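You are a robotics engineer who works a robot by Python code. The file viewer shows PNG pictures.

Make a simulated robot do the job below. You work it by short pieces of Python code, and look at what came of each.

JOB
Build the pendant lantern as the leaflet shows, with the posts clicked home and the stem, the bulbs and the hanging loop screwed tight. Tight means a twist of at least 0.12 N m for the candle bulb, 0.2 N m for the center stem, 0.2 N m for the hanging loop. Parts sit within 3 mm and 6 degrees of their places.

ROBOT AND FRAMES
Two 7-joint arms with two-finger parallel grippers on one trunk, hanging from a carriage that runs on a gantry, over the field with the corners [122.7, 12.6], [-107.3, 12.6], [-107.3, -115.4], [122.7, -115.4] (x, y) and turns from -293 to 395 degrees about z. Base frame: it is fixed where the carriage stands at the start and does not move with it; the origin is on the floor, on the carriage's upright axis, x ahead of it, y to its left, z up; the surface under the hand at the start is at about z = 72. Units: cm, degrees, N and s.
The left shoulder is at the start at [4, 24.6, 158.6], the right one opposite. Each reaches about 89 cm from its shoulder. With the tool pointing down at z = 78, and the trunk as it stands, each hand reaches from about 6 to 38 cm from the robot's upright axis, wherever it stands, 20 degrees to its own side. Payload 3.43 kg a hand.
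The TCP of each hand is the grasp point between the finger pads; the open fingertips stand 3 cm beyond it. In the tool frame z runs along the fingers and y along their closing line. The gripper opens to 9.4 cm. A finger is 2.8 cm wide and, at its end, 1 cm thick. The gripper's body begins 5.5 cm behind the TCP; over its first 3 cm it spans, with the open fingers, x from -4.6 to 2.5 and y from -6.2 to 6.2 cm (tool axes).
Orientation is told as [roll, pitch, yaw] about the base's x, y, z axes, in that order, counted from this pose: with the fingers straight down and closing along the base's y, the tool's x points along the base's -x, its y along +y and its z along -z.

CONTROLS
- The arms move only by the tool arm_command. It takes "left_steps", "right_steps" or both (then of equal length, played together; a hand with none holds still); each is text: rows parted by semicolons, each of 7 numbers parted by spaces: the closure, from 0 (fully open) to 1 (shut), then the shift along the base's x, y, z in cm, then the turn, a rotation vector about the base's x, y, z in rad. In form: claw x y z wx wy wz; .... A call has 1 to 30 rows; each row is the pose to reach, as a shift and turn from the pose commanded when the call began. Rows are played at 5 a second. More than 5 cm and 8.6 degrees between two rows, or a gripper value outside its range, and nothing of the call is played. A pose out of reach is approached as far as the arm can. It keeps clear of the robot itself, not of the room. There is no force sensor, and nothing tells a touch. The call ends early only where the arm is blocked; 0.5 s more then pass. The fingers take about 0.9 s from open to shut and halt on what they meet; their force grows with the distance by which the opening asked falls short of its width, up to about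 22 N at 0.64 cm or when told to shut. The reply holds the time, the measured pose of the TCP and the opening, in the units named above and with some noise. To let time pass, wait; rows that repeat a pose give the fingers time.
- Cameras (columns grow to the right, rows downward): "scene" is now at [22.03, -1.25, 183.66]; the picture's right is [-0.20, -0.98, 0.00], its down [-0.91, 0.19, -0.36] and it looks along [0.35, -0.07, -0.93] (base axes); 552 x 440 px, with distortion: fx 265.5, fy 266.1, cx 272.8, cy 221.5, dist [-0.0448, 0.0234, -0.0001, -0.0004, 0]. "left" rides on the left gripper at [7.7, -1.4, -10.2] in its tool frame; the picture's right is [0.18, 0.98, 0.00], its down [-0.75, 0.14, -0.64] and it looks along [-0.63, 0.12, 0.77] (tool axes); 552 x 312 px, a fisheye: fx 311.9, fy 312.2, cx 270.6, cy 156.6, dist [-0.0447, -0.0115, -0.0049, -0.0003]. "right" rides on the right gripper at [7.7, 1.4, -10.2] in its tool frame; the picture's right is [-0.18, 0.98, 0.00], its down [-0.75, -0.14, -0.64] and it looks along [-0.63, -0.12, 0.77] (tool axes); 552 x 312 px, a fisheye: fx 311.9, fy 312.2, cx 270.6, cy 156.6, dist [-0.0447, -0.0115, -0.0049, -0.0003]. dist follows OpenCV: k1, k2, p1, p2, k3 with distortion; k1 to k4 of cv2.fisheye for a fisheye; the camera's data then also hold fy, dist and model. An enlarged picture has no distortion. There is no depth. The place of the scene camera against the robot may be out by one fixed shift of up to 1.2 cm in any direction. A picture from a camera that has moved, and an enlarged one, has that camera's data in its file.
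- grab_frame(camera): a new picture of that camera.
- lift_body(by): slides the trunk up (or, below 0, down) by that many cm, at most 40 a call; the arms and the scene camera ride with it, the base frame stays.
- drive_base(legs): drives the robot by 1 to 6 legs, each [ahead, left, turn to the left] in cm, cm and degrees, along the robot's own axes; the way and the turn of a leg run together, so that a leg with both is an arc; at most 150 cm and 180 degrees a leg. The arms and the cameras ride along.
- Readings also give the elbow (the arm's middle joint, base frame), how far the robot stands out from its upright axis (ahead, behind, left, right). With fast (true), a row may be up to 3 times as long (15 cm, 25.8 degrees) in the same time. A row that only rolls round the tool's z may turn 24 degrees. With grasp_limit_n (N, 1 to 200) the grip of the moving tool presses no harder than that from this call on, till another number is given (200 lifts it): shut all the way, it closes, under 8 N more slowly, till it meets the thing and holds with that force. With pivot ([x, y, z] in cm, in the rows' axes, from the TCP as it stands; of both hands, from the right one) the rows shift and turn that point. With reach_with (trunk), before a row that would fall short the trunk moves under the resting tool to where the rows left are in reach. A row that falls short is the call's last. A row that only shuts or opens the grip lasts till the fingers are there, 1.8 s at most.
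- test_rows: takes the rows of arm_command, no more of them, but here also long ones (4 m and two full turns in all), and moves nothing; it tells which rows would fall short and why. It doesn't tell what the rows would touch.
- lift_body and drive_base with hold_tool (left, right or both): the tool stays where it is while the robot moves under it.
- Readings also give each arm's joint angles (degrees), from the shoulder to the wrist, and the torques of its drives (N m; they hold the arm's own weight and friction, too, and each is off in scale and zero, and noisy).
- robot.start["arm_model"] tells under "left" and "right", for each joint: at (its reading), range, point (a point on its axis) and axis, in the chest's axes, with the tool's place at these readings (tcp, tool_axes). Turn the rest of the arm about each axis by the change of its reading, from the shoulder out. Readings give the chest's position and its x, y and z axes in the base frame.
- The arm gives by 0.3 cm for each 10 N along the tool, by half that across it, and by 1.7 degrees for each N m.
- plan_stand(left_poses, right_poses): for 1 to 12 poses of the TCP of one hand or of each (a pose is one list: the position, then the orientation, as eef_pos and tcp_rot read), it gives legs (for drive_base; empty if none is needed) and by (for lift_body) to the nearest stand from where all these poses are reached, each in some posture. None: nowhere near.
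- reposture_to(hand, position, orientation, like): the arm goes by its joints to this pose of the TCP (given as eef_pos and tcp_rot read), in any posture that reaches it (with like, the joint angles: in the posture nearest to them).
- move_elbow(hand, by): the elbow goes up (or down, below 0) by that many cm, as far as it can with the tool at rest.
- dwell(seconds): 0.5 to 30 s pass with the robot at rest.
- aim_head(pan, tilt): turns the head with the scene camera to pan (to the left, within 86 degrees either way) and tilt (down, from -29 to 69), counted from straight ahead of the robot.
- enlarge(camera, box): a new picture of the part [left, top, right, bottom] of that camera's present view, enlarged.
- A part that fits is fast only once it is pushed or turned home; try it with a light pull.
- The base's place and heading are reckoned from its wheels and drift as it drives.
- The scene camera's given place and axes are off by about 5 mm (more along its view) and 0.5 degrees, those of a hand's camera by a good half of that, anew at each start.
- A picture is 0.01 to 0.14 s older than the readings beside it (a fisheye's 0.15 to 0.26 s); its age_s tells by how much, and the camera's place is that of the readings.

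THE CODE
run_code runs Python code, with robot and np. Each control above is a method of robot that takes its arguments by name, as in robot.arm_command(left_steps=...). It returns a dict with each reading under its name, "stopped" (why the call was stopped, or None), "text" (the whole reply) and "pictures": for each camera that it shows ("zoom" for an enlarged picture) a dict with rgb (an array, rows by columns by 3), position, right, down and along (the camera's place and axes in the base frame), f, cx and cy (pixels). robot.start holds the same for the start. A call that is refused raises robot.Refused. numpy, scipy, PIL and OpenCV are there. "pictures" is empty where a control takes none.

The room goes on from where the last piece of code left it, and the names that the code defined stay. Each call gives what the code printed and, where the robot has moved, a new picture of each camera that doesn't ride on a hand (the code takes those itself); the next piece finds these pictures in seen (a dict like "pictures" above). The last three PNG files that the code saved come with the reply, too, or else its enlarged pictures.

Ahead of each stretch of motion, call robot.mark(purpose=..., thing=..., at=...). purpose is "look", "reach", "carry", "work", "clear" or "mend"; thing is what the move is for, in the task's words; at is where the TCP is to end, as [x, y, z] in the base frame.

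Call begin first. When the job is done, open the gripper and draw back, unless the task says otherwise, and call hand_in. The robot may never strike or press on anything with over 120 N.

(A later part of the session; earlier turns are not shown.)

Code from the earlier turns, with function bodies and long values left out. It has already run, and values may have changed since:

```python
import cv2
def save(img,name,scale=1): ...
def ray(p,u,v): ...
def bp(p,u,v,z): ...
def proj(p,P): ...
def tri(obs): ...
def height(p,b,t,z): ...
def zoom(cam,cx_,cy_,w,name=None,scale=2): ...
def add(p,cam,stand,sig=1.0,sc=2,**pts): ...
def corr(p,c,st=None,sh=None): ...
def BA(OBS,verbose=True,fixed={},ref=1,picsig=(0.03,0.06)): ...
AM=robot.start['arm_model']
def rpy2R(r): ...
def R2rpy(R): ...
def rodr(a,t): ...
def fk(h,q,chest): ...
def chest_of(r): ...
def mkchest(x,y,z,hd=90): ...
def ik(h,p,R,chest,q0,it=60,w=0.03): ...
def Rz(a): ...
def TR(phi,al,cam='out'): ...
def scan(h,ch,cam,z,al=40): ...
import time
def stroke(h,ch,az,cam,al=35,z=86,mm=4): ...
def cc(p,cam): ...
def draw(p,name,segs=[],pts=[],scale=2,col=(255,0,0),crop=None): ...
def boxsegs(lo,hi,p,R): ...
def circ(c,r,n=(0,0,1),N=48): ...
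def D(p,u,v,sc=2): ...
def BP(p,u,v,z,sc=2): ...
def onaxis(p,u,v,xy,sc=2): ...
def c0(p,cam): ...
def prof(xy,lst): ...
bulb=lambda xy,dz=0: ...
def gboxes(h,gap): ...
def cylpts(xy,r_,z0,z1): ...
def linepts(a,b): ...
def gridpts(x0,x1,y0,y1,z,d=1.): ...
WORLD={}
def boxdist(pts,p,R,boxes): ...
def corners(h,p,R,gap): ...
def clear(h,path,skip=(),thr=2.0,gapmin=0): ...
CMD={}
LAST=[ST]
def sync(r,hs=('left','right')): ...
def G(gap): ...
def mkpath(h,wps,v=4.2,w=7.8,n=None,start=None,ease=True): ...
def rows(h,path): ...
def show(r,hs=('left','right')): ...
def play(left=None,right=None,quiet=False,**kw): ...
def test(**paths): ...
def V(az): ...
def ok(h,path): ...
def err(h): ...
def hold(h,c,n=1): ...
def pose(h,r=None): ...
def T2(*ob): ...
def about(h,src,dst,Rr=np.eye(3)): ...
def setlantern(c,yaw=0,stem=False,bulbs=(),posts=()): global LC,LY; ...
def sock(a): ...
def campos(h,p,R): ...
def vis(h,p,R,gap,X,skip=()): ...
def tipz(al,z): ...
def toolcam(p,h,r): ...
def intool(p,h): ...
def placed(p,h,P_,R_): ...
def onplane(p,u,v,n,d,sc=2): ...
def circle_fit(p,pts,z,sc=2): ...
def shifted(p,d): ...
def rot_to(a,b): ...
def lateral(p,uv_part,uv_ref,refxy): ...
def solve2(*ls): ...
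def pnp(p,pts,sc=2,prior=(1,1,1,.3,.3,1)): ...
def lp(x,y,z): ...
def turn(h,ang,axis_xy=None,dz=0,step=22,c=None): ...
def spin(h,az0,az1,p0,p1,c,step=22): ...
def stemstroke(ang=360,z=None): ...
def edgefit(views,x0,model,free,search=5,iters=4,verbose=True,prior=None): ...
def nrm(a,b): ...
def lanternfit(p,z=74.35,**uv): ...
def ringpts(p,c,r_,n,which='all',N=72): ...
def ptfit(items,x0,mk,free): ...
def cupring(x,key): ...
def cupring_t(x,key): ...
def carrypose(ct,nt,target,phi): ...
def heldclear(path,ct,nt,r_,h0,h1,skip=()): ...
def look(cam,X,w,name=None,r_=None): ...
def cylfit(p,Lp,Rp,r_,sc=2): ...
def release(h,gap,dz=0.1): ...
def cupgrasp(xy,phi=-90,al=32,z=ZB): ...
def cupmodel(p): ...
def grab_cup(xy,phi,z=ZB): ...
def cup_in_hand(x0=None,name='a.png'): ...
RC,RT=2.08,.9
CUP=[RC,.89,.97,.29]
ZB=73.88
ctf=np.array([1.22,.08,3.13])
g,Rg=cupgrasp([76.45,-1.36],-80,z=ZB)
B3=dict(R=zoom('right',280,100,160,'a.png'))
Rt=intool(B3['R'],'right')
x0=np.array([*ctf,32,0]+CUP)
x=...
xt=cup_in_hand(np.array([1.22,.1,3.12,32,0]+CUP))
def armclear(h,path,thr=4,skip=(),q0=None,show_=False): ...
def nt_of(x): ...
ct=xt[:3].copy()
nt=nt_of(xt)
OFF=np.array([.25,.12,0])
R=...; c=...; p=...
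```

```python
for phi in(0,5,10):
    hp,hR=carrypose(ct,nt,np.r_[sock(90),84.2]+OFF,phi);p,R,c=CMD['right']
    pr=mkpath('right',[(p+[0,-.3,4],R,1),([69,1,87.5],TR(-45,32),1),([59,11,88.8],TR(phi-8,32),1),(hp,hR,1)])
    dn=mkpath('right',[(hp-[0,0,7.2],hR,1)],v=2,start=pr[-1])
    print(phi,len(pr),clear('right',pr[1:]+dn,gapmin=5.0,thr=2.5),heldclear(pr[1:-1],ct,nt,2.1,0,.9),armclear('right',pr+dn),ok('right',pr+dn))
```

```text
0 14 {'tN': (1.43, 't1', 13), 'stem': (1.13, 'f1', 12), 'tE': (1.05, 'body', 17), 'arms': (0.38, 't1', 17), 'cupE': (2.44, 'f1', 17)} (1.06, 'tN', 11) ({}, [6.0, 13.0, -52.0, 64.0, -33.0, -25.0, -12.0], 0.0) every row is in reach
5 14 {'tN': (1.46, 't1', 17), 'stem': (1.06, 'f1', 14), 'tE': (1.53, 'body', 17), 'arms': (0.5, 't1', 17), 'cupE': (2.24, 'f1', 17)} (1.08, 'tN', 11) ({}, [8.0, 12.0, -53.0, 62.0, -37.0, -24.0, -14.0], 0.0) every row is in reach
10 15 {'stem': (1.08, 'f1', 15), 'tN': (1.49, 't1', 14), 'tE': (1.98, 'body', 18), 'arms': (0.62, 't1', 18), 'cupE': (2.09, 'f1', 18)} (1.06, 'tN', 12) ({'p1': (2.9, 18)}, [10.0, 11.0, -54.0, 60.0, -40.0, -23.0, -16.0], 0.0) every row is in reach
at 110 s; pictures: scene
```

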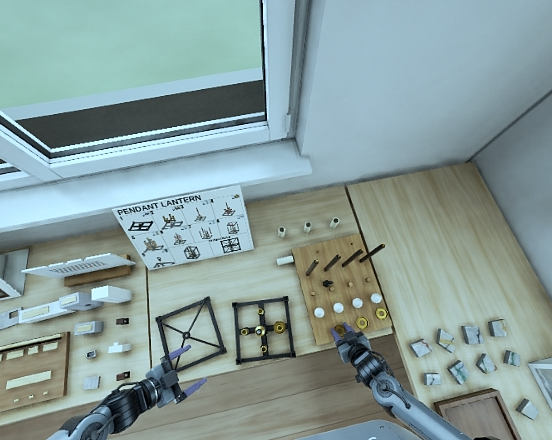

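```python
def silh(p,xy,r_,z0,z1,N=30):
    d=np.array(xy)-p['position'][:2];L_=np.linalg.norm(d);d/=L_;n=np.array([-d[1],d[0]]);s=r_/L_;out=[]
    for sg in(1,-1):
        q=np.array(xy)+r_*(sg*n*np.sqrt(1-s*s)-d*s);out.append((np.c_[np.tile(q,(N,1)),np.linspace(z0,z1,N)],np.ones(N,bool)))
    return out
def tubefit(p,xy,r_=None,z0=78.5,z1=81.8,search=22):
    r_=r_ or RT
    # coarse search across the line of sight, then fine
    g=cv2.GaussianBlur(p['rgb'].astype(np.float32),(0,0),.8);d=np.array(xy)-p['position'][:2];d/=np.linalg.norm(d);n=np.array([-d[1],d[0]]);best=(-1,)
    for a in np.arange(-.6,.61,.015):
      for b in np.arange(-.6,.61,.15):
        sc=1
        for pts,_ in silh(p,xy+a*n+b*d,r_,z0,z1,14):
            uv=proj(p,pts).astype(np.float32);e=np.array([1.2,0],np.float32)
            f=lambda q:cv2.remap(g,q[None,:,0],q[None,:,1],cv2.INTER_LINEAR,borderMode=cv2.BORDER_REPLICATE)[0]
            sc*=np.sqrt(np.linalg.norm(f(uv+e)-f(uv-e),axis=1)).mean()
        if sc>best[0]:best=(sc,xy+a*n+b*d)
    return edgefit([p],best[1],lambda x,k:silh(p,x,r_,z0,z1),[0,1],search=2.5,iters=3)
def cup_offset(az,xt):
    p,R,c=CMD['right'];z=zoom('right',280,85,160);Ra=placed(z,'right',p,R);Rt=intool(z,'right')
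    x=edgefit([Rt],xt,lambda x,k:[ringpts(Rt,*cupring_t(x,key),wh) for key,wh in(('base','near'),('hole','all'),('hole0','far'))],[0,1,2,3,4],search=3,iters=4,prior=[.05,.05,.05,.5,.5])
    tb=tubefit(Ra,sock(az)+OFF[:2]);cp=p+R@x[:3]
    draw(Ra,'a.png',[p+circ(*cupring_t(x,k))@R.T for k in('rim','base','hole')]+[s[0] for s in silh(Ra,tb,RT,78.5,81.8)]+prof(tb,[(83.5,RT),(82.0,RT)]))
    print('cup',cp,'tube',tb,'need',tb-cp[:2]);return tb-cp[:2],cp,x
hp,hR=carrypose(ct,nt,np.r_[sock(90),84.2]+OFF,8);p,R,c=CMD['right']
pr=mkpath('right',[(p+[0,-.3,4],R,1),([69,1,87.5],TR(-45,32),1),([59,11.3,89],TR(0,32),1),(hp+[.4,.1,.9],hR,1)])+[(hp+[0,0,.4],hR,1),(hp,hR,1)]
robot.mark(purpose='carry',thing='candle cup',at=list(hp-[0,0,7.2]))
print(clear('right',pr[1:],gapmin=3.9),ok('right',pr));r=play(right=pr)
d,cp,xt=cup_offset(90,xt);X=np.r_[sock(90),84];B4=dict(L=look('left',X,60,'b.png'),S=look('scene',X,50,'c.png'))
```

```text
{'tN': (1.22, 't1', 15), 'stem': (1.58, 'f1', 14)} every row is in reach
["right joints allow a turn about the tool's z of: [140.0, -230.0]"]
r t 113.6 pos [50.78, 10.58, 87.51] err [-0.35 -0.06  0.1 ] [ 0.19 -0.38  0.14] gap 3.81 q [7.5, 17.4, -51.8, 80.0, -46.6, -32.9, -3.8] tau [5.04, -1.27, 2.84, 9.29, 0.03, 0.62, -0.07]
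fit [1.213, 0.058, 3.01, 32.601, -0.214, 2.08, 0.89, 0.97, 0.29] med 0.52 n 133
fit [50.448, 10.625] med 0.25 n 44
cup [50.56 10.51 84.22] tube [50.45 10.62] need [-0.11  0.12]
at 114 s; pictures: scene, a.png, b.png, c.png
```

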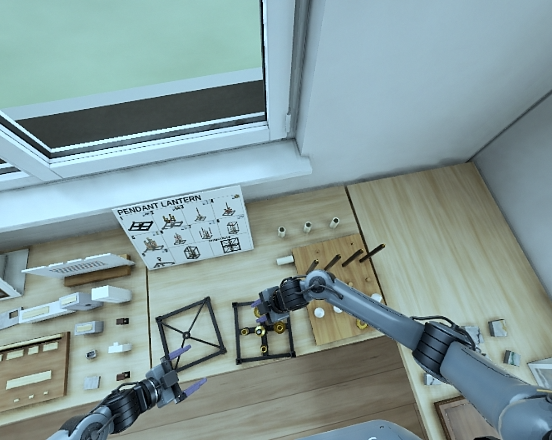

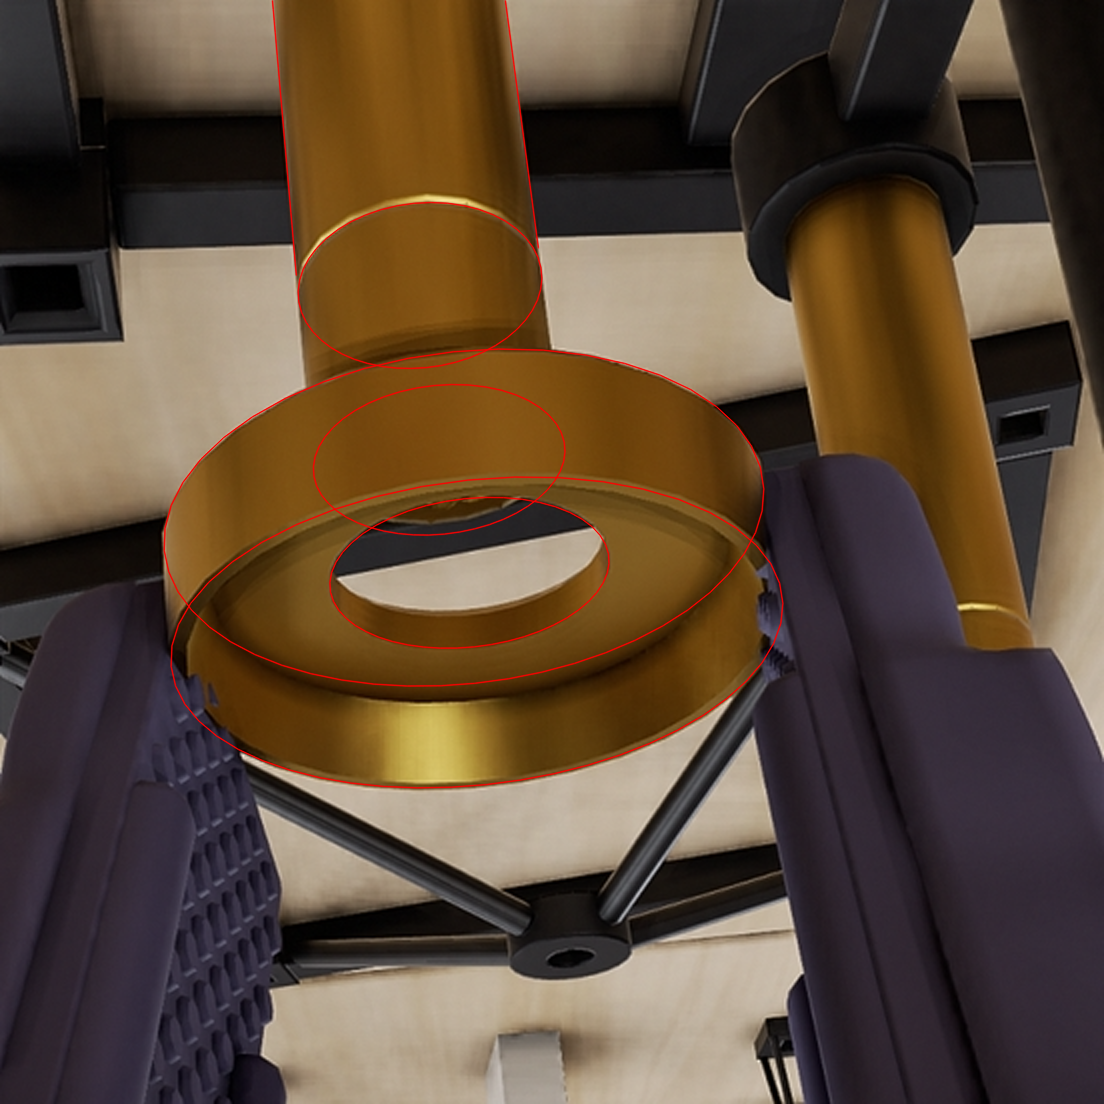

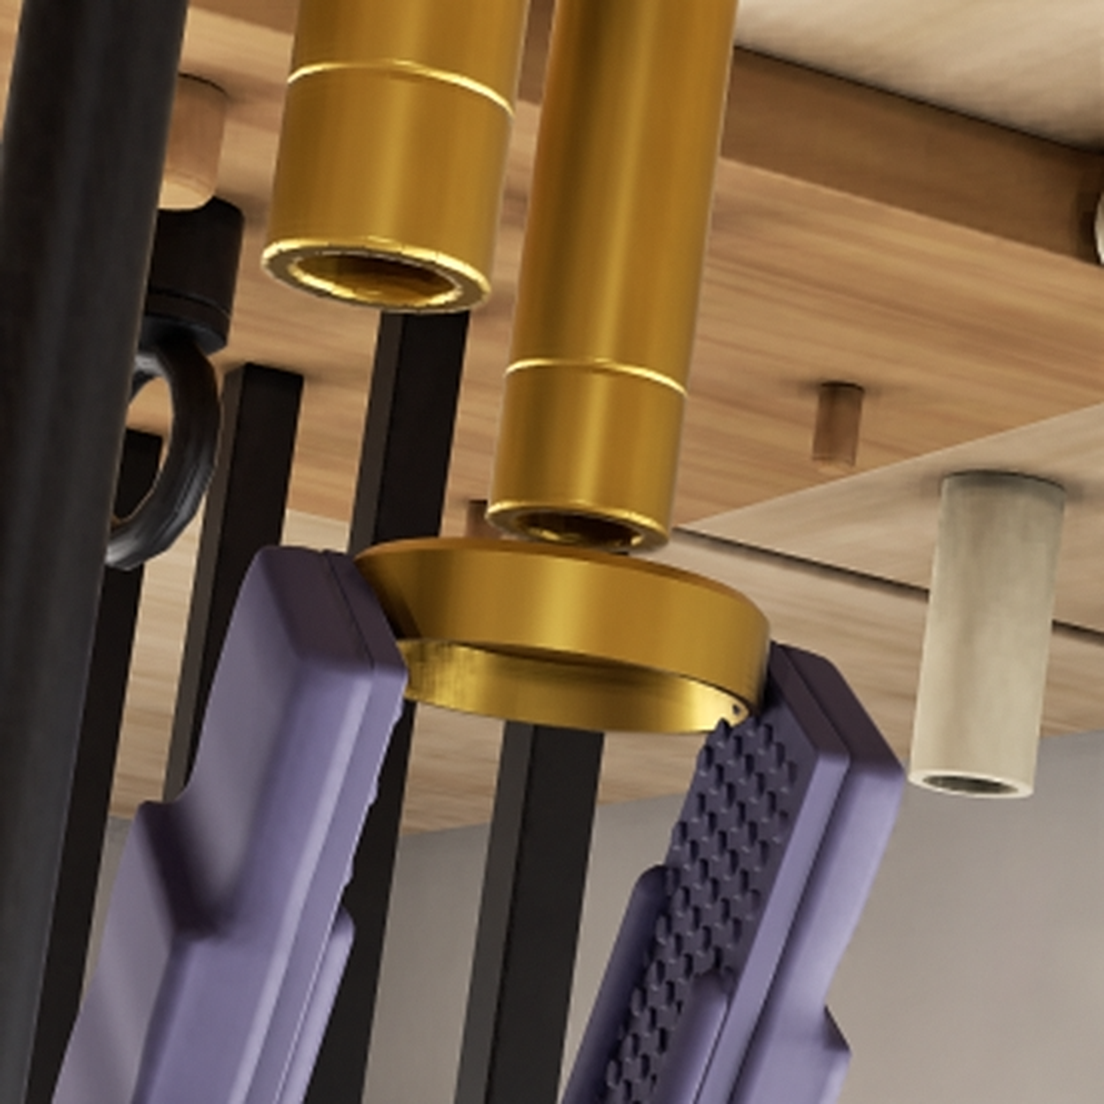

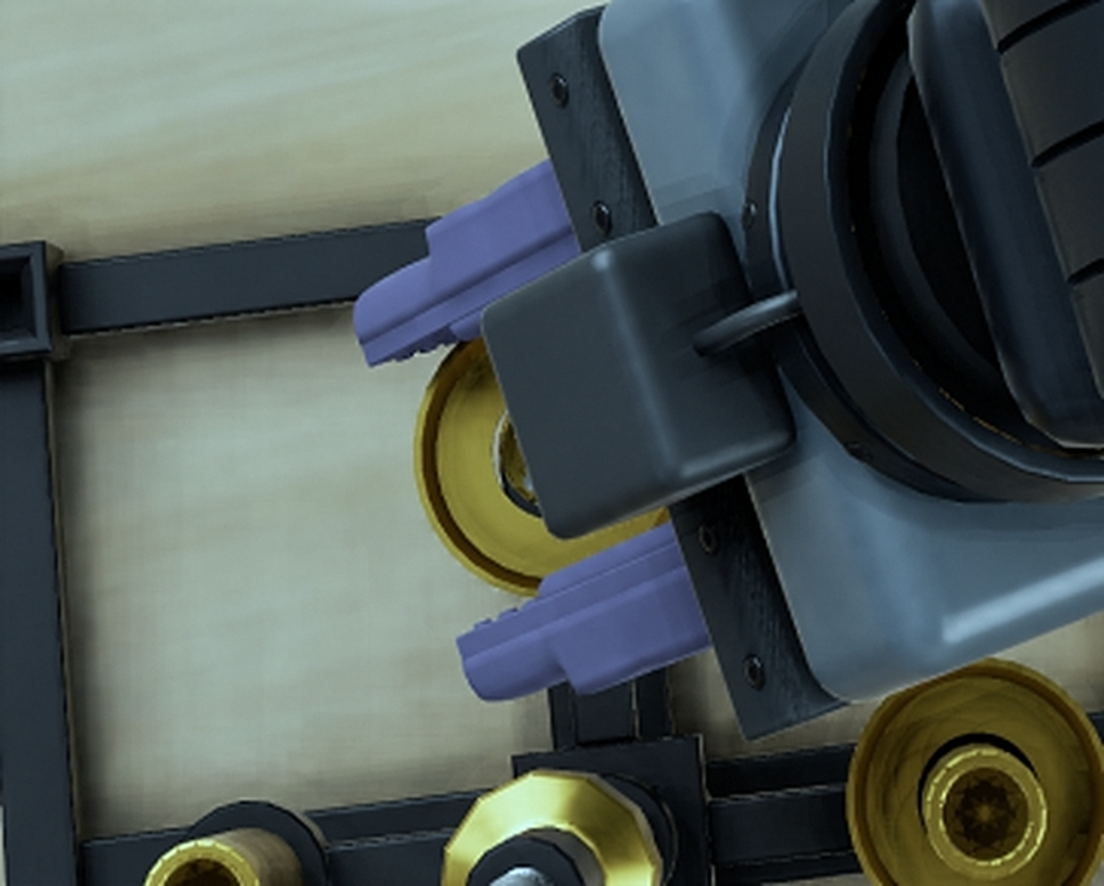

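```python
def cup_down(d,xt,az):
    p,R,c=CMD['right'];d=np.r_[d,0];z0=(p+R@xt[:3])[2]
    r=play(right=[(p+d+[0,0,-.2],R,1),(p+d+[0,0,83.7-z0],R,1),(p+d+[0,0,83.3-z0],R,1),(p+d+[0,0,82.9-z0],R,1)])
    z=zoom('right',280,85,160);Rt=intool(z,'right')
    x=edgefit([Rt],xt,lambda x,k:[ringpts(Rt,*cupring_t(x,key),wh) for key,wh in(('base','near'),('rim','far'))],[0,1,2,3,4],search=4,iters=4,prior=[.1,.05,.1,2,1])
    draw(Rt,'a.png',[circ(*cupring_t(xt,k)) for k in('rim','base','hole')])
    e=err('right')[2]
    if abs(x[3]-xt[3])>2 or np.linalg.norm(x[:3]-xt[:3])>.2 or e>.33: print('CHECK',e);return False
    p,R,c=CMD['right'];r=play(right=mkpath('right',[(p+[0,0,-(82.9-76.9)],R,1)],v=1.7))
    look('left',np.r_[sock(az),79],80,'b.png');zoom('right',280,100,160,'c.png');return True
cup_down(np.array([-.09,.11]),xt,90)
```

```text
["right joints allow a turn about the tool's z of: [140.0, -230.0]"]
r t 114.7 pos [50.82, 10.8, 86.16] err [-0.22  0.05  0.07] [ 0.16 -0.18  0.34] gap 3.81 q [8.0, 16.5, -52.4, 76.7, -44.9, -31.3, -5.9] tau [5.11, -1.34, 3.1, 8.95, 0.04, 0.59, -0.08]
fit [1.189, 0.058, 3.03, 32.27, -0.361, 2.08, 0.89, 0.97, 0.29] med 0.21 n 67
["right joints allow a turn about the tool's z of: [130.0, -230.0]"]
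r t 116.1 pos [50.86, 10.83, 80.1] err [-0.18  0.08  0.01] [ 0.16 -0.18  0.24] gap 3.81 q [10.3, 11.6, -55.1, 60.3, -38.6, -23.2, -14.4] tau [5.03, -1.49, 2.43, 8.1, -0.11, 0.49, 0.02]
at 116 s; pictures: scene, a.png, b.png, c.png
```

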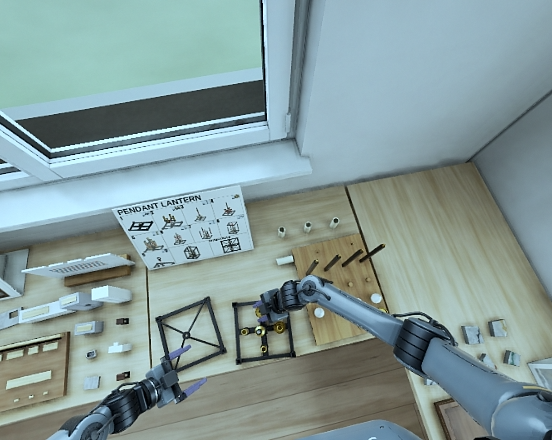

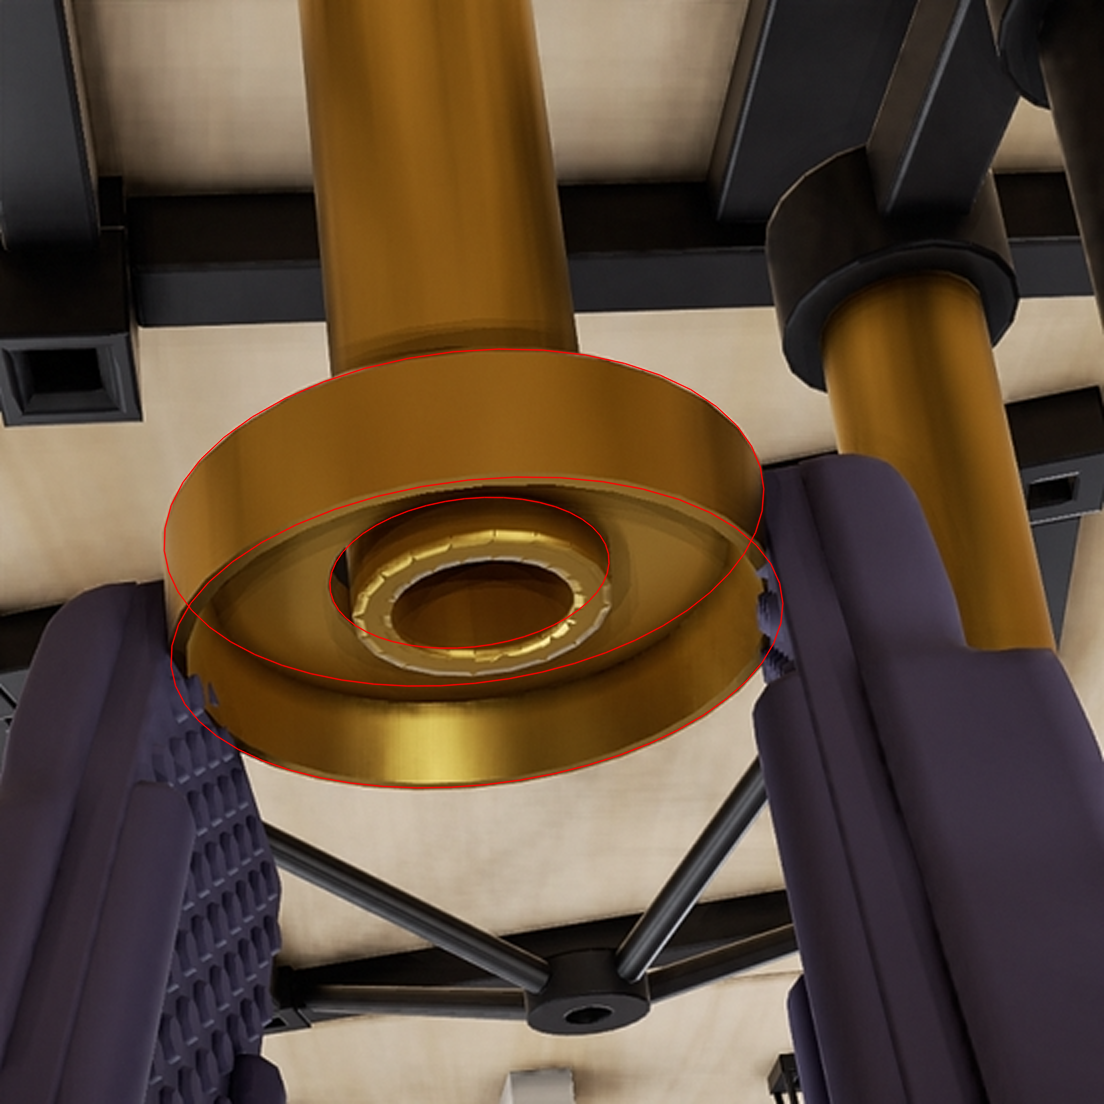

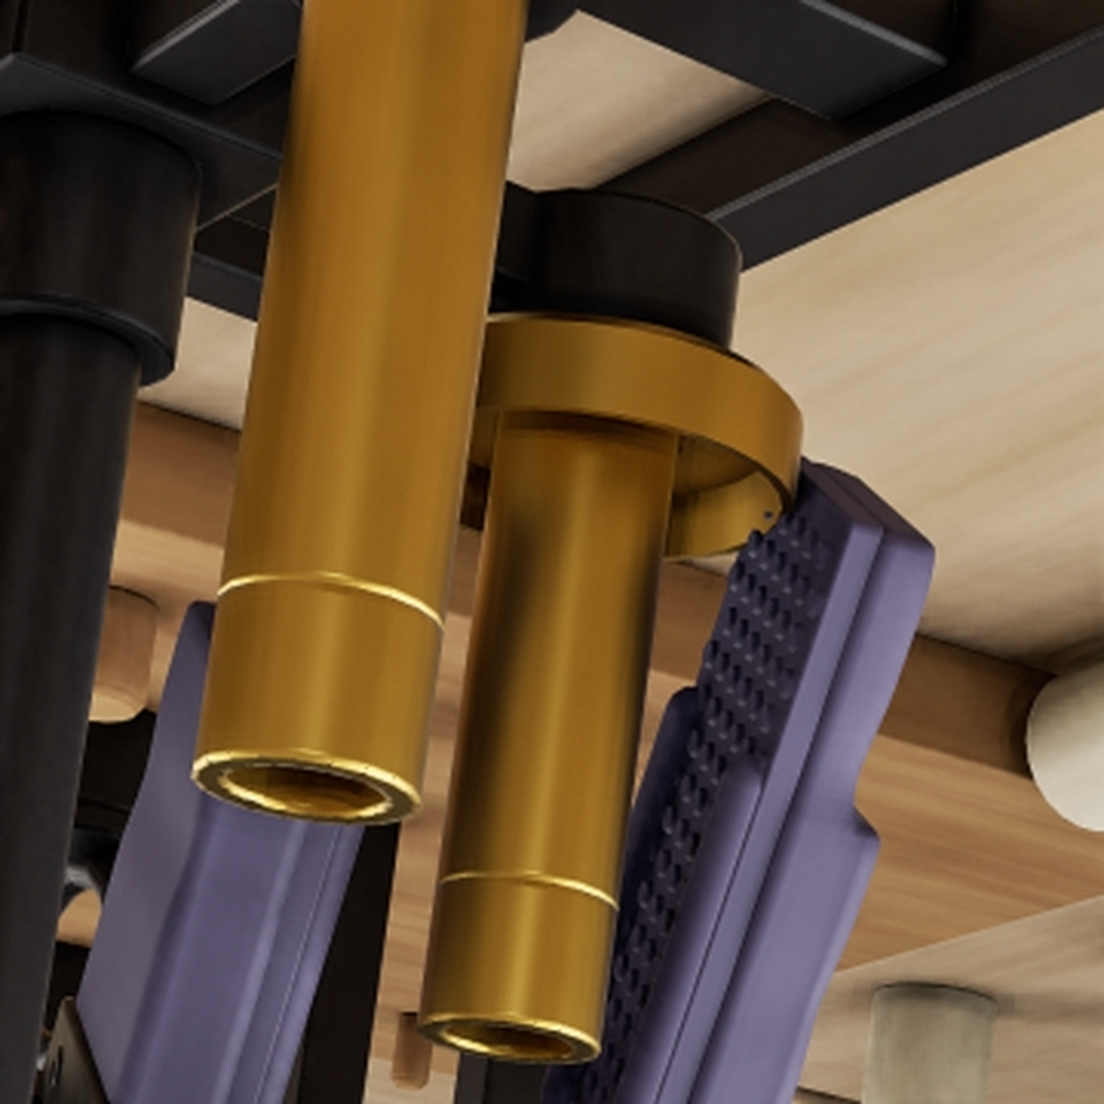

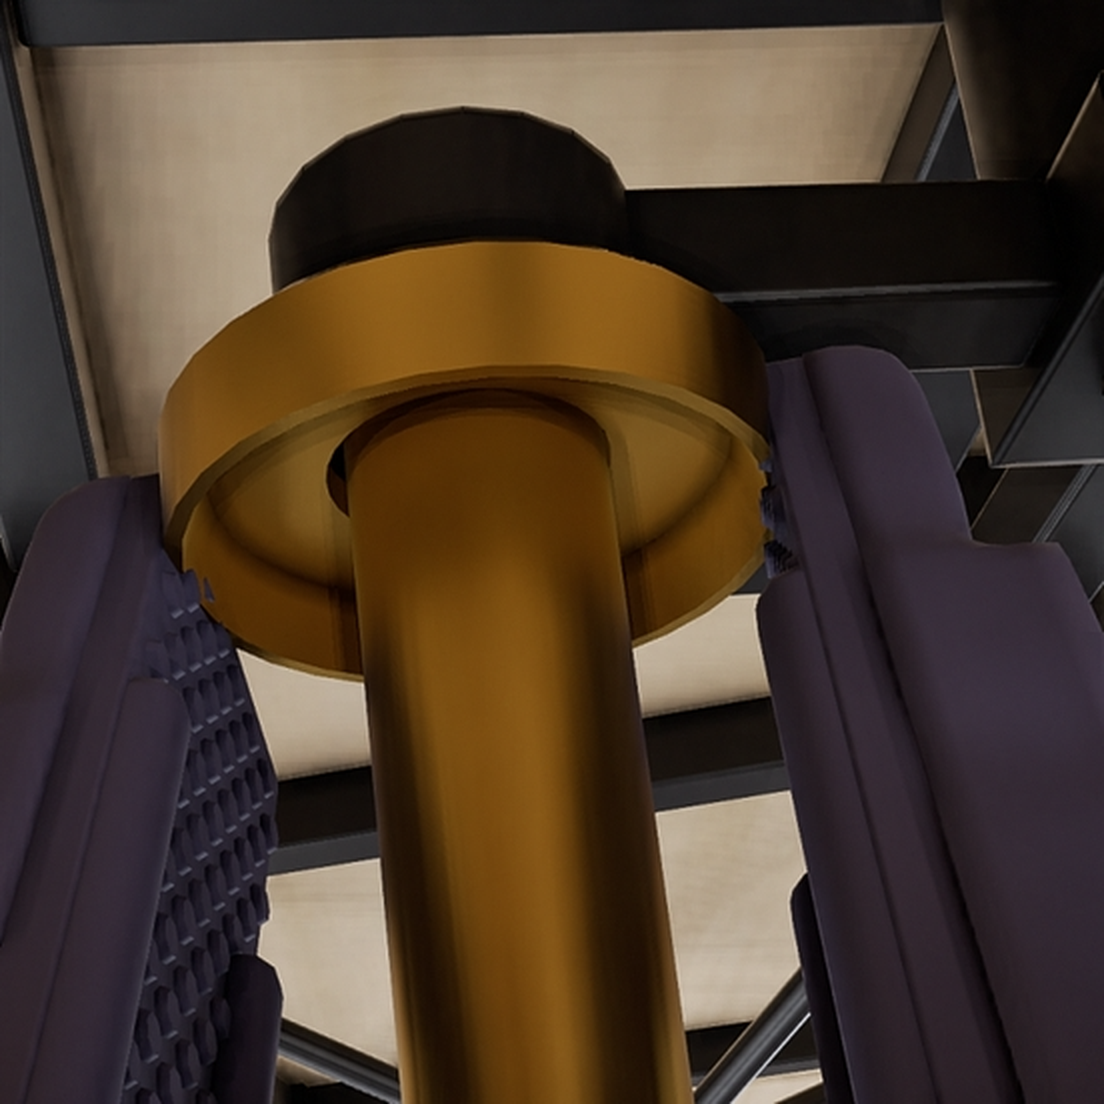

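```python
WORLD['cupN']=cylpts(sock(90),2.08,77,77.9);WORLD.pop('k2')
def cup_pre(xy,phi,back=3.0):
    g,Rg=cupgrasp(xy,phi,z=ZB);return g-back*Rg[:,2],Rg
def cup_measure(xy):
    p,R,c=CMD['right'];z=zoom('right',280,85,160);Ra=placed(z,'right',p,R)
    g=cv2.GaussianBlur(z['rgb'].astype(np.float32),(0,0),1.2);gm=np.sqrt(np.hypot(cv2.Sobel(g,cv2.CV_32F,1,0),cv2.Sobel(g,cv2.CV_32F,0,1)).sum(2));best=(-1,)
    for a in np.arange(-.8,.81,.04):
        for b in np.arange(-.8,.81,.04):
            x=np.array([xy[0]+a,xy[1]+b,ZB,0,0]+CUP);uv=proj(Ra,np.concatenate([circ(*cupring(x,k),N=24) for k in('rim','hole')])).astype(np.float32)
            s=cv2.remap(gm,uv[None,:,0],uv[None,:,1],cv2.INTER_LINEAR).mean()
            if s>best[0]:best=(s,x)
    x=edgefit([Ra],best[1],lambda x,k:[ringpts(Ra,*cupring(x,key),wh) for key,wh in(('base','near'),('hole','all'),('hole0','far'),('rim','far'))],[0,1,2],search=4,iters=5)
    draw(Ra,'a.png',[circ(*cupring(x,k)) for k in('rim','base','hole')]);return x
robot.mark(purpose='clear',thing='candle cup',at=[57,11.5,89])
release('right',5.0,.1);p,R,c=CMD['right'];a,Rg=cup_pre([85.1,-.55],-80)
pr=mkpath('right',[(p-4*R[:,2]+[0,0,1],R,c),([60,10.5,88.5],TR(0,32),c),([75,-1,87],TR(-55,32),G(5.4)),(a-2*Rg[:,2],Rg,G(5.4)),(a,Rg,G(5.4))])
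print(len(pr),clear('right',pr),armclear('right',pr),ok('right',pr))
robot.mark(purpose='reach',thing='candle cup',at=list(a+3*Rg[:,2]))
r=play(right=pr);x=cup_measure([85.1,-.55]);look('left',np.r_[sock(90),79],80,'b.png');
```

```text
["right joints allow a turn about the tool's z of: [130.0, -230.0]"]
16 {'tN': (1.28, 't1', 0), 'stem': (1.51, 'f1', 0), 'cupN': (1.02, 't1', 0), 'k3': (1.6, 't1', 15)} ({'p1': (3.2, 0)}, [-42.0, 31.0, -22.0, 84.0, 8.0, -6.0, 25.0], 0.0) every row is in reach
["right joints allow a turn about the tool's z of: [190.0, -260.0]"]
r t 120.5 pos [85.38, -2.69, 79.79] err [-0.18  0.03  0.06] [0.08 0.1  0.05] gap 5.44 q [-40.9, 31.9, -23.6, 84.3, 9.2, -6.0, 26.3] tau [-4.09, 4.43, 2.15, 5.67, 0.43, 0.4, -0.02]
fit [85.064, -0.651, 73.754, 0.0, 0.0, 2.08, 0.89, 0.97, 0.29] med 0.27 n 173
at 120 s; pictures: scene, a.png, b.png
```

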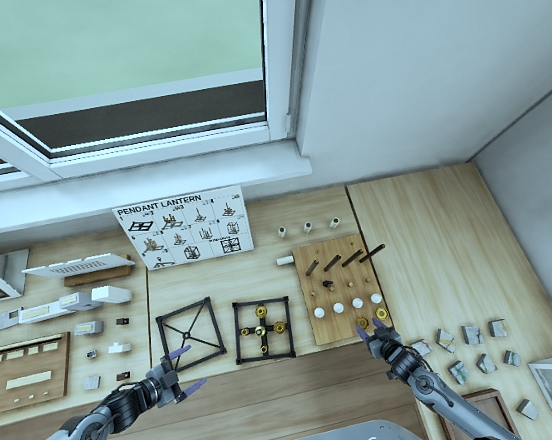

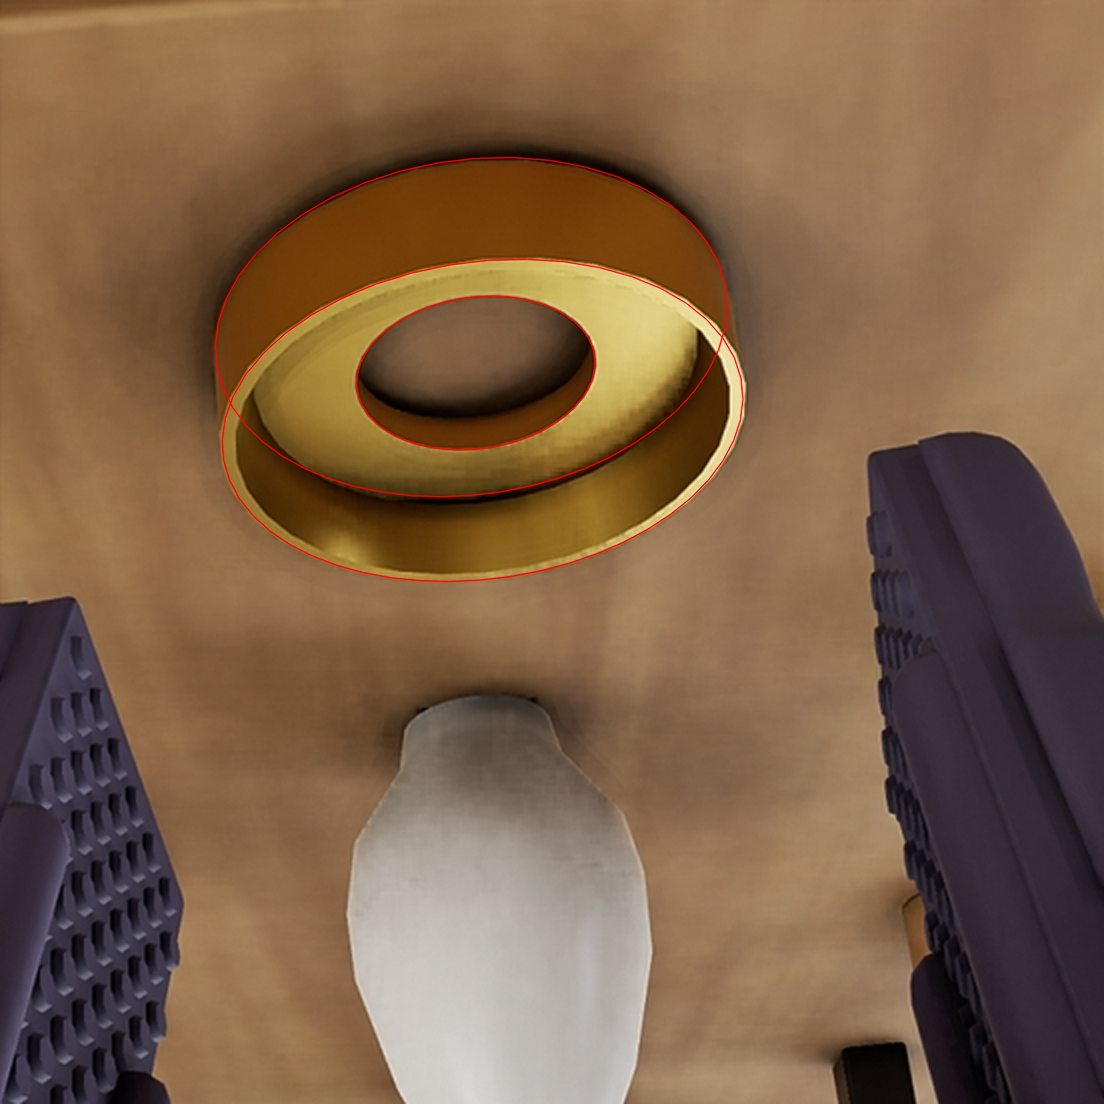

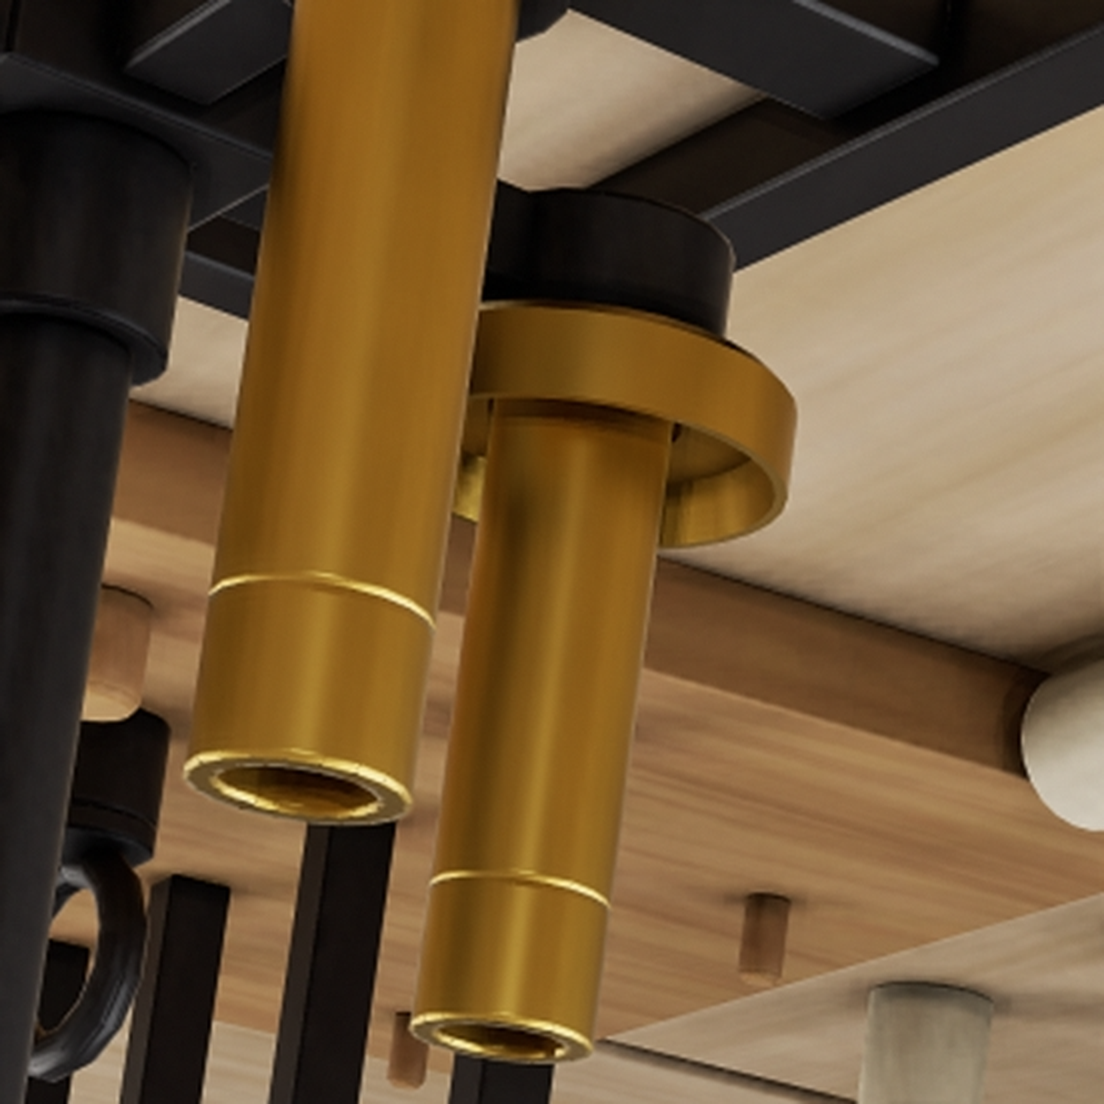

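```python
ctf=np.array([1.22,.07,3.1])
r=grab_cup(x[:2],-80,z=x[2]);xt=cup_in_hand(np.array([1.2,.06,3.05,32,0]+CUP));WORLD.pop('k3')
ct=xt[:3].copy();nt=nt_of(xt)
def path_W(phi):
    hp,hR=carrypose(ct,nt,np.r_[sock(180),84.2]+OFF,phi);p,R,c=CMD['right']
    return mkpath('right',[(p+[-.5,-1,4],R,1),([70,-7,86],TR(-88,32),1),([50,-9,89],TR(phi+12,32),1),([43,-3,89.5],hR,1),(hp+[-.2,-.4,.9],hR,1)])+[(hp+[0,0,.4],hR,1),(hp,hR,1)]
for phi in(-105,-112,-120):
    pr=path_W(phi);dn=mkpath('right',[(pr[-1][0]-[0,0,7.4],pr[-1][1],1)],v=2,start=pr[-1])
    print(phi,len(pr),clear('right',pr[1:]+dn,gapmin=5.0,thr=2.5),heldclear(pr[1:-2],ct,nt,2.1,0,.9),armclear('right',pr+dn),ok('right',pr+dn))
```

```text
["right joints allow a turn about the tool's z of: [200.0, -260.0]"]
r t 122.4 pos [84.96, -1.27, 77.13] err [-0.28 -0.03  0.1 ] [0.08 0.1  0.15] gap 4.07 q [-35.5, 28.9, -24.9, 77.0, 8.0, -4.0, 25.5] tau [-3.27, 3.8, 1.99, 5.23, 0.46, 0.51, -0.06]
fit [1.056, 0.049, 3.141, 32.371, -0.027, 2.08, 0.89, 0.97, 0.29] med 0.46 n 141
-105 17 {'stem': (0.69, 'f2', 20), 'tW': (1.37, 't1', 16), 'tS': (0.96, 'body', 20), 'arms': (0.25, 't2', 20)} (1.55, 'tW', 13) ({}, [-1.0, -19.0, -84.0, 32.0, 52.0, -43.0, 60.0], 0.0) right hand would fall short: row 12, 13, 14, 15, 16, 17, 18, 19, 20, 21, 22 (row 12: the arm would meet the robot's body; short by 1.1 cm and 1.0 degrees; the last pose is in reach with the trunk moved by -5.0 cm; with reach_with the robot looks for a place from which the rows are in reach)
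-112 17 {'stem': (0.62, 'f2', 18), 'tW': (1.43, 't1', 16), 'tS': (1.63, 'body', 20), 'arms': (0.45, 't2', 20)} (1.55, 'tW', 13) ({}, [2.0, -20.0, -92.0, 28.0, 47.0, -52.0, 76.0], 0.0) right hand would fall short: row 12, 13, 14, 15, 16, 17, 18, 19, 20, 21, 22 (row 12: the arm would meet the robot's body; short by 3.1 cm and 3.0 degrees; the last pose is in reach with the trunk moved by -5.0 cm; with reach_with the robot looks for a place from which the rows are in reach)
-120 17 {'stem': (0.93, 'f2', 18), 'tW': (1.43, 't1', 20), 'arms': (0.66, 't2', 20), 'tS': (2.34, 'body', 20)} (1.55, 'tW', 13) ({}, [6.0, -21.0, -100.0, 28.0, 37.0, -63.0, 96.0], 0.0) right hand would fall short: row 11, 12, 13, 14, 15, 16, 17, 18, 19, 20, 21, 22 (row 11: the arm would meet the robot's body; short by 1.0 cm and 1.0 degrees; the last pose is in reach with the trunk moved by -10.0 cm; with reach_with the robot looks for a place from which the rows are in reach)
at 122 s; pictures: scene, a.png
```

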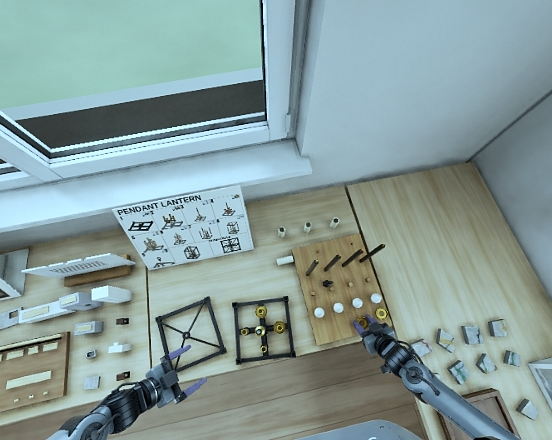

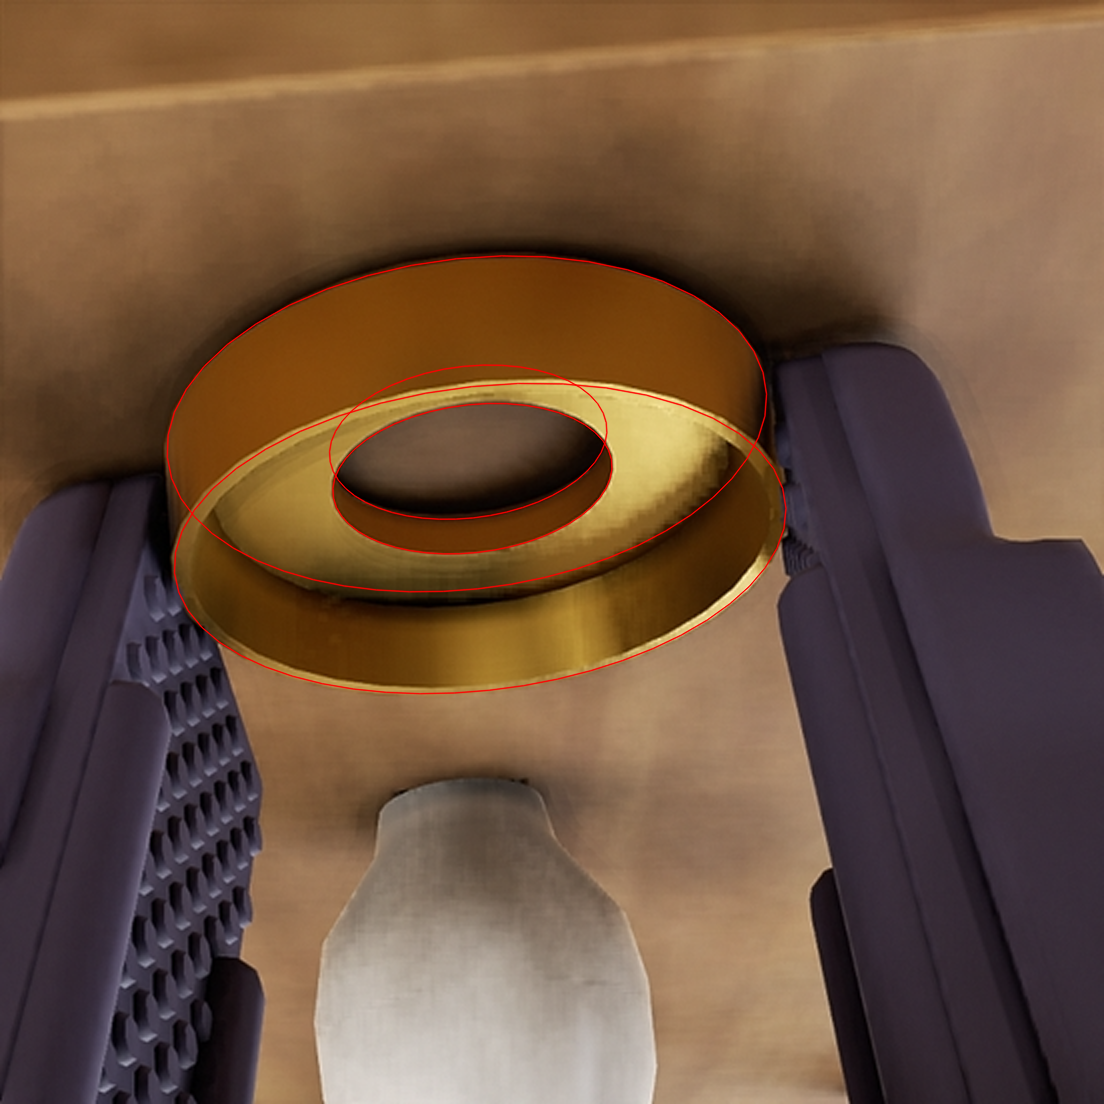

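```python
for h in AM: AM[h]['range'][1][0]=-13
def armd(h,q,ch,keys):
    _,_,pts,axs=fk(h,q,ch)
    sp=[(pts[5]+axs[5]*s,4.3) for s in(-3,0,3)]+[(pts[4]+axs[4]*s,4.6) for s in(-2.5,0,2.5)]+[(pts[3]+(pts[4]-pts[3])*u,4.5) for u in np.linspace(0,.9,8)]
    W_=np.concatenate([WORLD[k] for k in keys]);W_=W_[W_[:,2]>88]
    return min(np.linalg.norm(W_-o,axis=1).min()-r_ for o,r_ in sp)
def stroke2(h,ch,az,al=32,mm=4):
    X=np.r_[sock(az),85.7];ps=lambda ph:(X-TR(ph,al)@np.array([0,0,1.8]),TR(ph,al));best=(0,0,0)
    for q0 in([10,20,-40,70,0,-40,60],[10,20,-40,70,0,-40,-60],[10,60,-60,70,0,-20,140],[10,60,-60,70,0,-20,-140]):
        q,e,m,_=ik(h,*ps(az+LY),ch,q0,it=30)
        if e>0.2 or m<mm: continue
        rng=[]
        for s in(1,-1):
            qq=q;d=0
            while abs(d)<80:
                qq,e,m,_=ik(h,*ps(az+LY+d+s*10),ch,qq,it=10)
                if e>0.3 or m<mm or armd(h,qq,ch,('stem','p1'))<1.5:break
                d+=s*10
            rng.append(d)
        if rng[0]-rng[1]>best[0]:best=(rng[0]-rng[1],rng[0],rng[1])
        if best[0]>=160:break
    return best[1:]
t=time.time()
for x,y,z in[(42,-16,147),(38,-16,147),(34,-16,147),(38,-16,151),(34,-16,151),(38,-20,147),(34,-20,147),(34,-20,143),(30,-20,147),(30,-16,151),(34,-12,151)]:
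    ch=mkchest(x,y,z);e4=ik('right',np.array([92,5,78.]),TR(-110,32),ch,[0,30,0,60,0,-10,0])[1];e5=ik('right',np.array([85,38,78.]),TR(-170,32),ch,[30,10,0,40,0,-30,60])[1]
    print((x,y,z),[stroke2('right',ch,az) for az in(0,90,180,270)],round(e4,1),round(e5,1),round(time.time()-t))
```

```text
(42, -16, 147) [(80, -80), (50, -80), (60, 0), (80, -30)] 0.0 2.6 1
(38, -16, 147) [(80, -80), (80, -80), (60, 0), (80, -40)] 0.0 3.6 2
(34, -16, 147) [(80, -80), (80, -80), (60, -10), (80, -50)] 0.0 4.6 2
(38, -16, 151) [(80, -80), (80, -80), (70, -80), (80, -50)] 0.0 7.2 3
(34, -16, 151) [(80, -80), (80, -80), (60, -80), (80, -60)] 0.0 8.4 4
(38, -20, 147) [(80, -80), (80, -80), (60, -20), (80, -40)] 0.0 6.9 5
(34, -20, 147) [(80, -80), (80, -80), (60, -20), (80, -50)] 0.0 8.0 6
(34, -20, 143) [(80, -80), (80, -80), (0, 0), (80, -40)] 0.0 4.5 7
(30, -20, 147) [(80, -80), (80, -80), (60, -30), (80, -60)] 0.0 9.2 8
(30, -16, 151) [(80, -80), (80, -80), (70, -80), (80, -70)] 0.0 9.4 9
(34, -12, 151) [(80, -80), (80, -80), (60, -80), (80, -60)] 0.0 5.3 10
at 122 s; pictures: none, as the robot has not moved
```

```python
Q0S=([10,20,-40,70,0,-40,60],[10,20,-40,70,0,-40,-60],[10,60,-60,70,0,-20,140],[10,60,-60,70,0,-20,-140],[30,10,0,40,0,-30,60])
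def feas(h,ch,X,ph,al,ctool=(0,0,1.5),keys=('stem','p1','p2','p3','p4')):
    R=TR(ph,al);p=np.array(X)-R@np.array(ctool);best=(-9,0,0)
    for q0 in Q0S:
        q,e,m,_=ik(h,p,R,ch,q0,it=30)
        if e<.2 and m>3:
            d=armd(h,q,ch,keys)
            if d>best[0]:best=(round(float(d),1),round(m),round(q[3]))
            if d>4:break
    return best
t=time.time()
for x,y,z in[(38,-16,151),(38,-16,143),(38,-10,147),(38,-6,149),(42,-8,147),(42,-12,144),(40,-4,151)]:
    ch=mkchest(x,y,z)
    print((x,y,z),'s3',[feas('right',ch,[85.6,37.9,76.5],ph,25) for ph in(170,200)],'s2',[feas('right',ch,[74.5,38.3,76.5],ph,25) for ph in(170,200)],'k4',feas('right',ch,[92.6,.8,76],-110,32),'\n    ',[stroke2('right',ch,az) for az in(0,90,180,270)],round(time.time()-t))
```

```text
(38, -16, 151) s3 [(-9, 0, 0), (-9, 0, 0)] s2 [(-9, 0, 0), (-9, 0, 0)] k4 (23.4, 36, 61) 
     [(80, -80), (80, -80), (70, -80), (80, -50)] 2
(38, -16, 143) s3 [(-9, 0, 0), (6.8, 7, 20)] s2 [(-9, 0, 0), (4.2, 14, 35)] k4 (23.2, 20, 84) 
     [(80, -80), (80, -80), (0, 0), (80, -40)] 3
(38, -10, 147) s3 [(-9, 0, 0), (4.2, 37, 39)] s2 [(6.0, 20, 27), (4.4, 14, 42)] k4 (23.3, 22, 73) 
     [(80, -80), (80, -80), (0, 0), (80, -40)] 5
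(38, -6, 149) s3 [(6.1, 24, 26), (4.4, 42, 44)] s2 [(5.9, 21, 35), (4.5, 14, 47)] k4 (23.3, 23, 66) 
     [(80, -80), (80, -80), (0, 0), (80, -50)] 6
(42, -8, 147) s3 [(4.3, 26, 35), (4.1, 43, 50)] s2 [(4.4, 18, 37), (7.6, 12, 45)] k4 (23.4, 19, 77) 
     [(80, -80), (60, -80), (0, 0), (80, -40)] 7
(42, -12, 144) s3 [(5.3, 28, 30), (7.2, 11, 43)] s2 [(4.7, 24, 35), (7.6, 12, 43)] k4 (23.3, 17, 86) 
     [(80, -80), (60, -80), (0, 0), (80, -30)] 8
(40, -4, 151) s3 [(6.2, 23, 25), (4.4, 41, 43)] s2 [(6.6, 19, 32), (4.6, 14, 45)] k4 (23.4, 25, 61) 
     [(80, -80), (70, -80), (0, 0), (80, -40)] 10
at 122 s; pictures: none, as the robot has not moved
```

```python
robot.mark(purpose='carry',thing='candle cup',at=[43.8,4.6,80])
p,R,c=CMD['right'];r=play(right=mkpath('right',[(p+[-.3,-.8,3],R,1),(p+[-2,-5,8],TR(-86,32),1)]))
r0=LAST[0];r=robot.drive_base(legs=[[0,15.3,0]]);LAST[0]=r;print(r['stopped'],r['robot x, y, heading'],r0['robot x, y, heading'],r['chest position'],r0['chest position'])
dd=np.mean([np.array(r[k])-r0[k] for k in('left_eef_pos','right_eef_pos','chest position','left_elbow','right_elbow')],0);print(dd,r['left_tcp_rot'],r0['left_tcp_rot'],r['right_tcp_rot'],r0['right_tcp_rot'])
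for h in CMD:CMD[h][0]=CMD[h][0]+np.r_[dd[:2],0]
show(r)
B5=dict(S=look('scene',np.r_[LC,80],100,'b.png'))
```

```text
["right joints allow a turn about the tool's z of: [180.0, -220.0]"]
r t 123.7 pos [82.96, -6.32, 85.23] err [-0.28 -0.08  0.2 ] [ 0.1   0.01 -0.  ] gap 4.07 q [-52.5, 31.0, -21.8, 98.2, 17.3, -11.4, 25.1] tau [-5.73, 2.72, 1.14, 6.45, 0.36, 0.46, 0.01]
None [38.43, -16.01, 89.4] [53.42, -15.97, 89.5] [38.34, -16.0, 151.26] [53.32, -15.95, 151.1]
[-15.09   0.08  -0.08] [-0.3, -41.9, 20.1] [-0.2, -41.9, 20.1] [-0.1, -32.0, 94.0] [0.0, -32.1, 94.0]
l t 125.4 pos [11.94, -0.88, 89.96] err [ 0.03  0.04 -0.04] [-0.24  0.02 -0.1 ] gap 9.27 q [-11.4, 67.0, -66.3, 100.8, -0.6, 7.3, 15.2] tau [1.8, 8.64, 1.35, 3.57, 0.39, 0.63, 0.09]
r t 125.4 pos [67.93, -6.17, 85.18] err [-0.22 -0.01  0.15] [ 0.01 -0.08 -0.05] gap 4.07 q [-52.4, 30.9, -21.8, 98.2, 17.2, -11.5, 25.1] tau [-5.93, 2.82, 1.02, 6.2, 0.37, 0.58, 0.02]
at 125 s; pictures: scene, b.png
```

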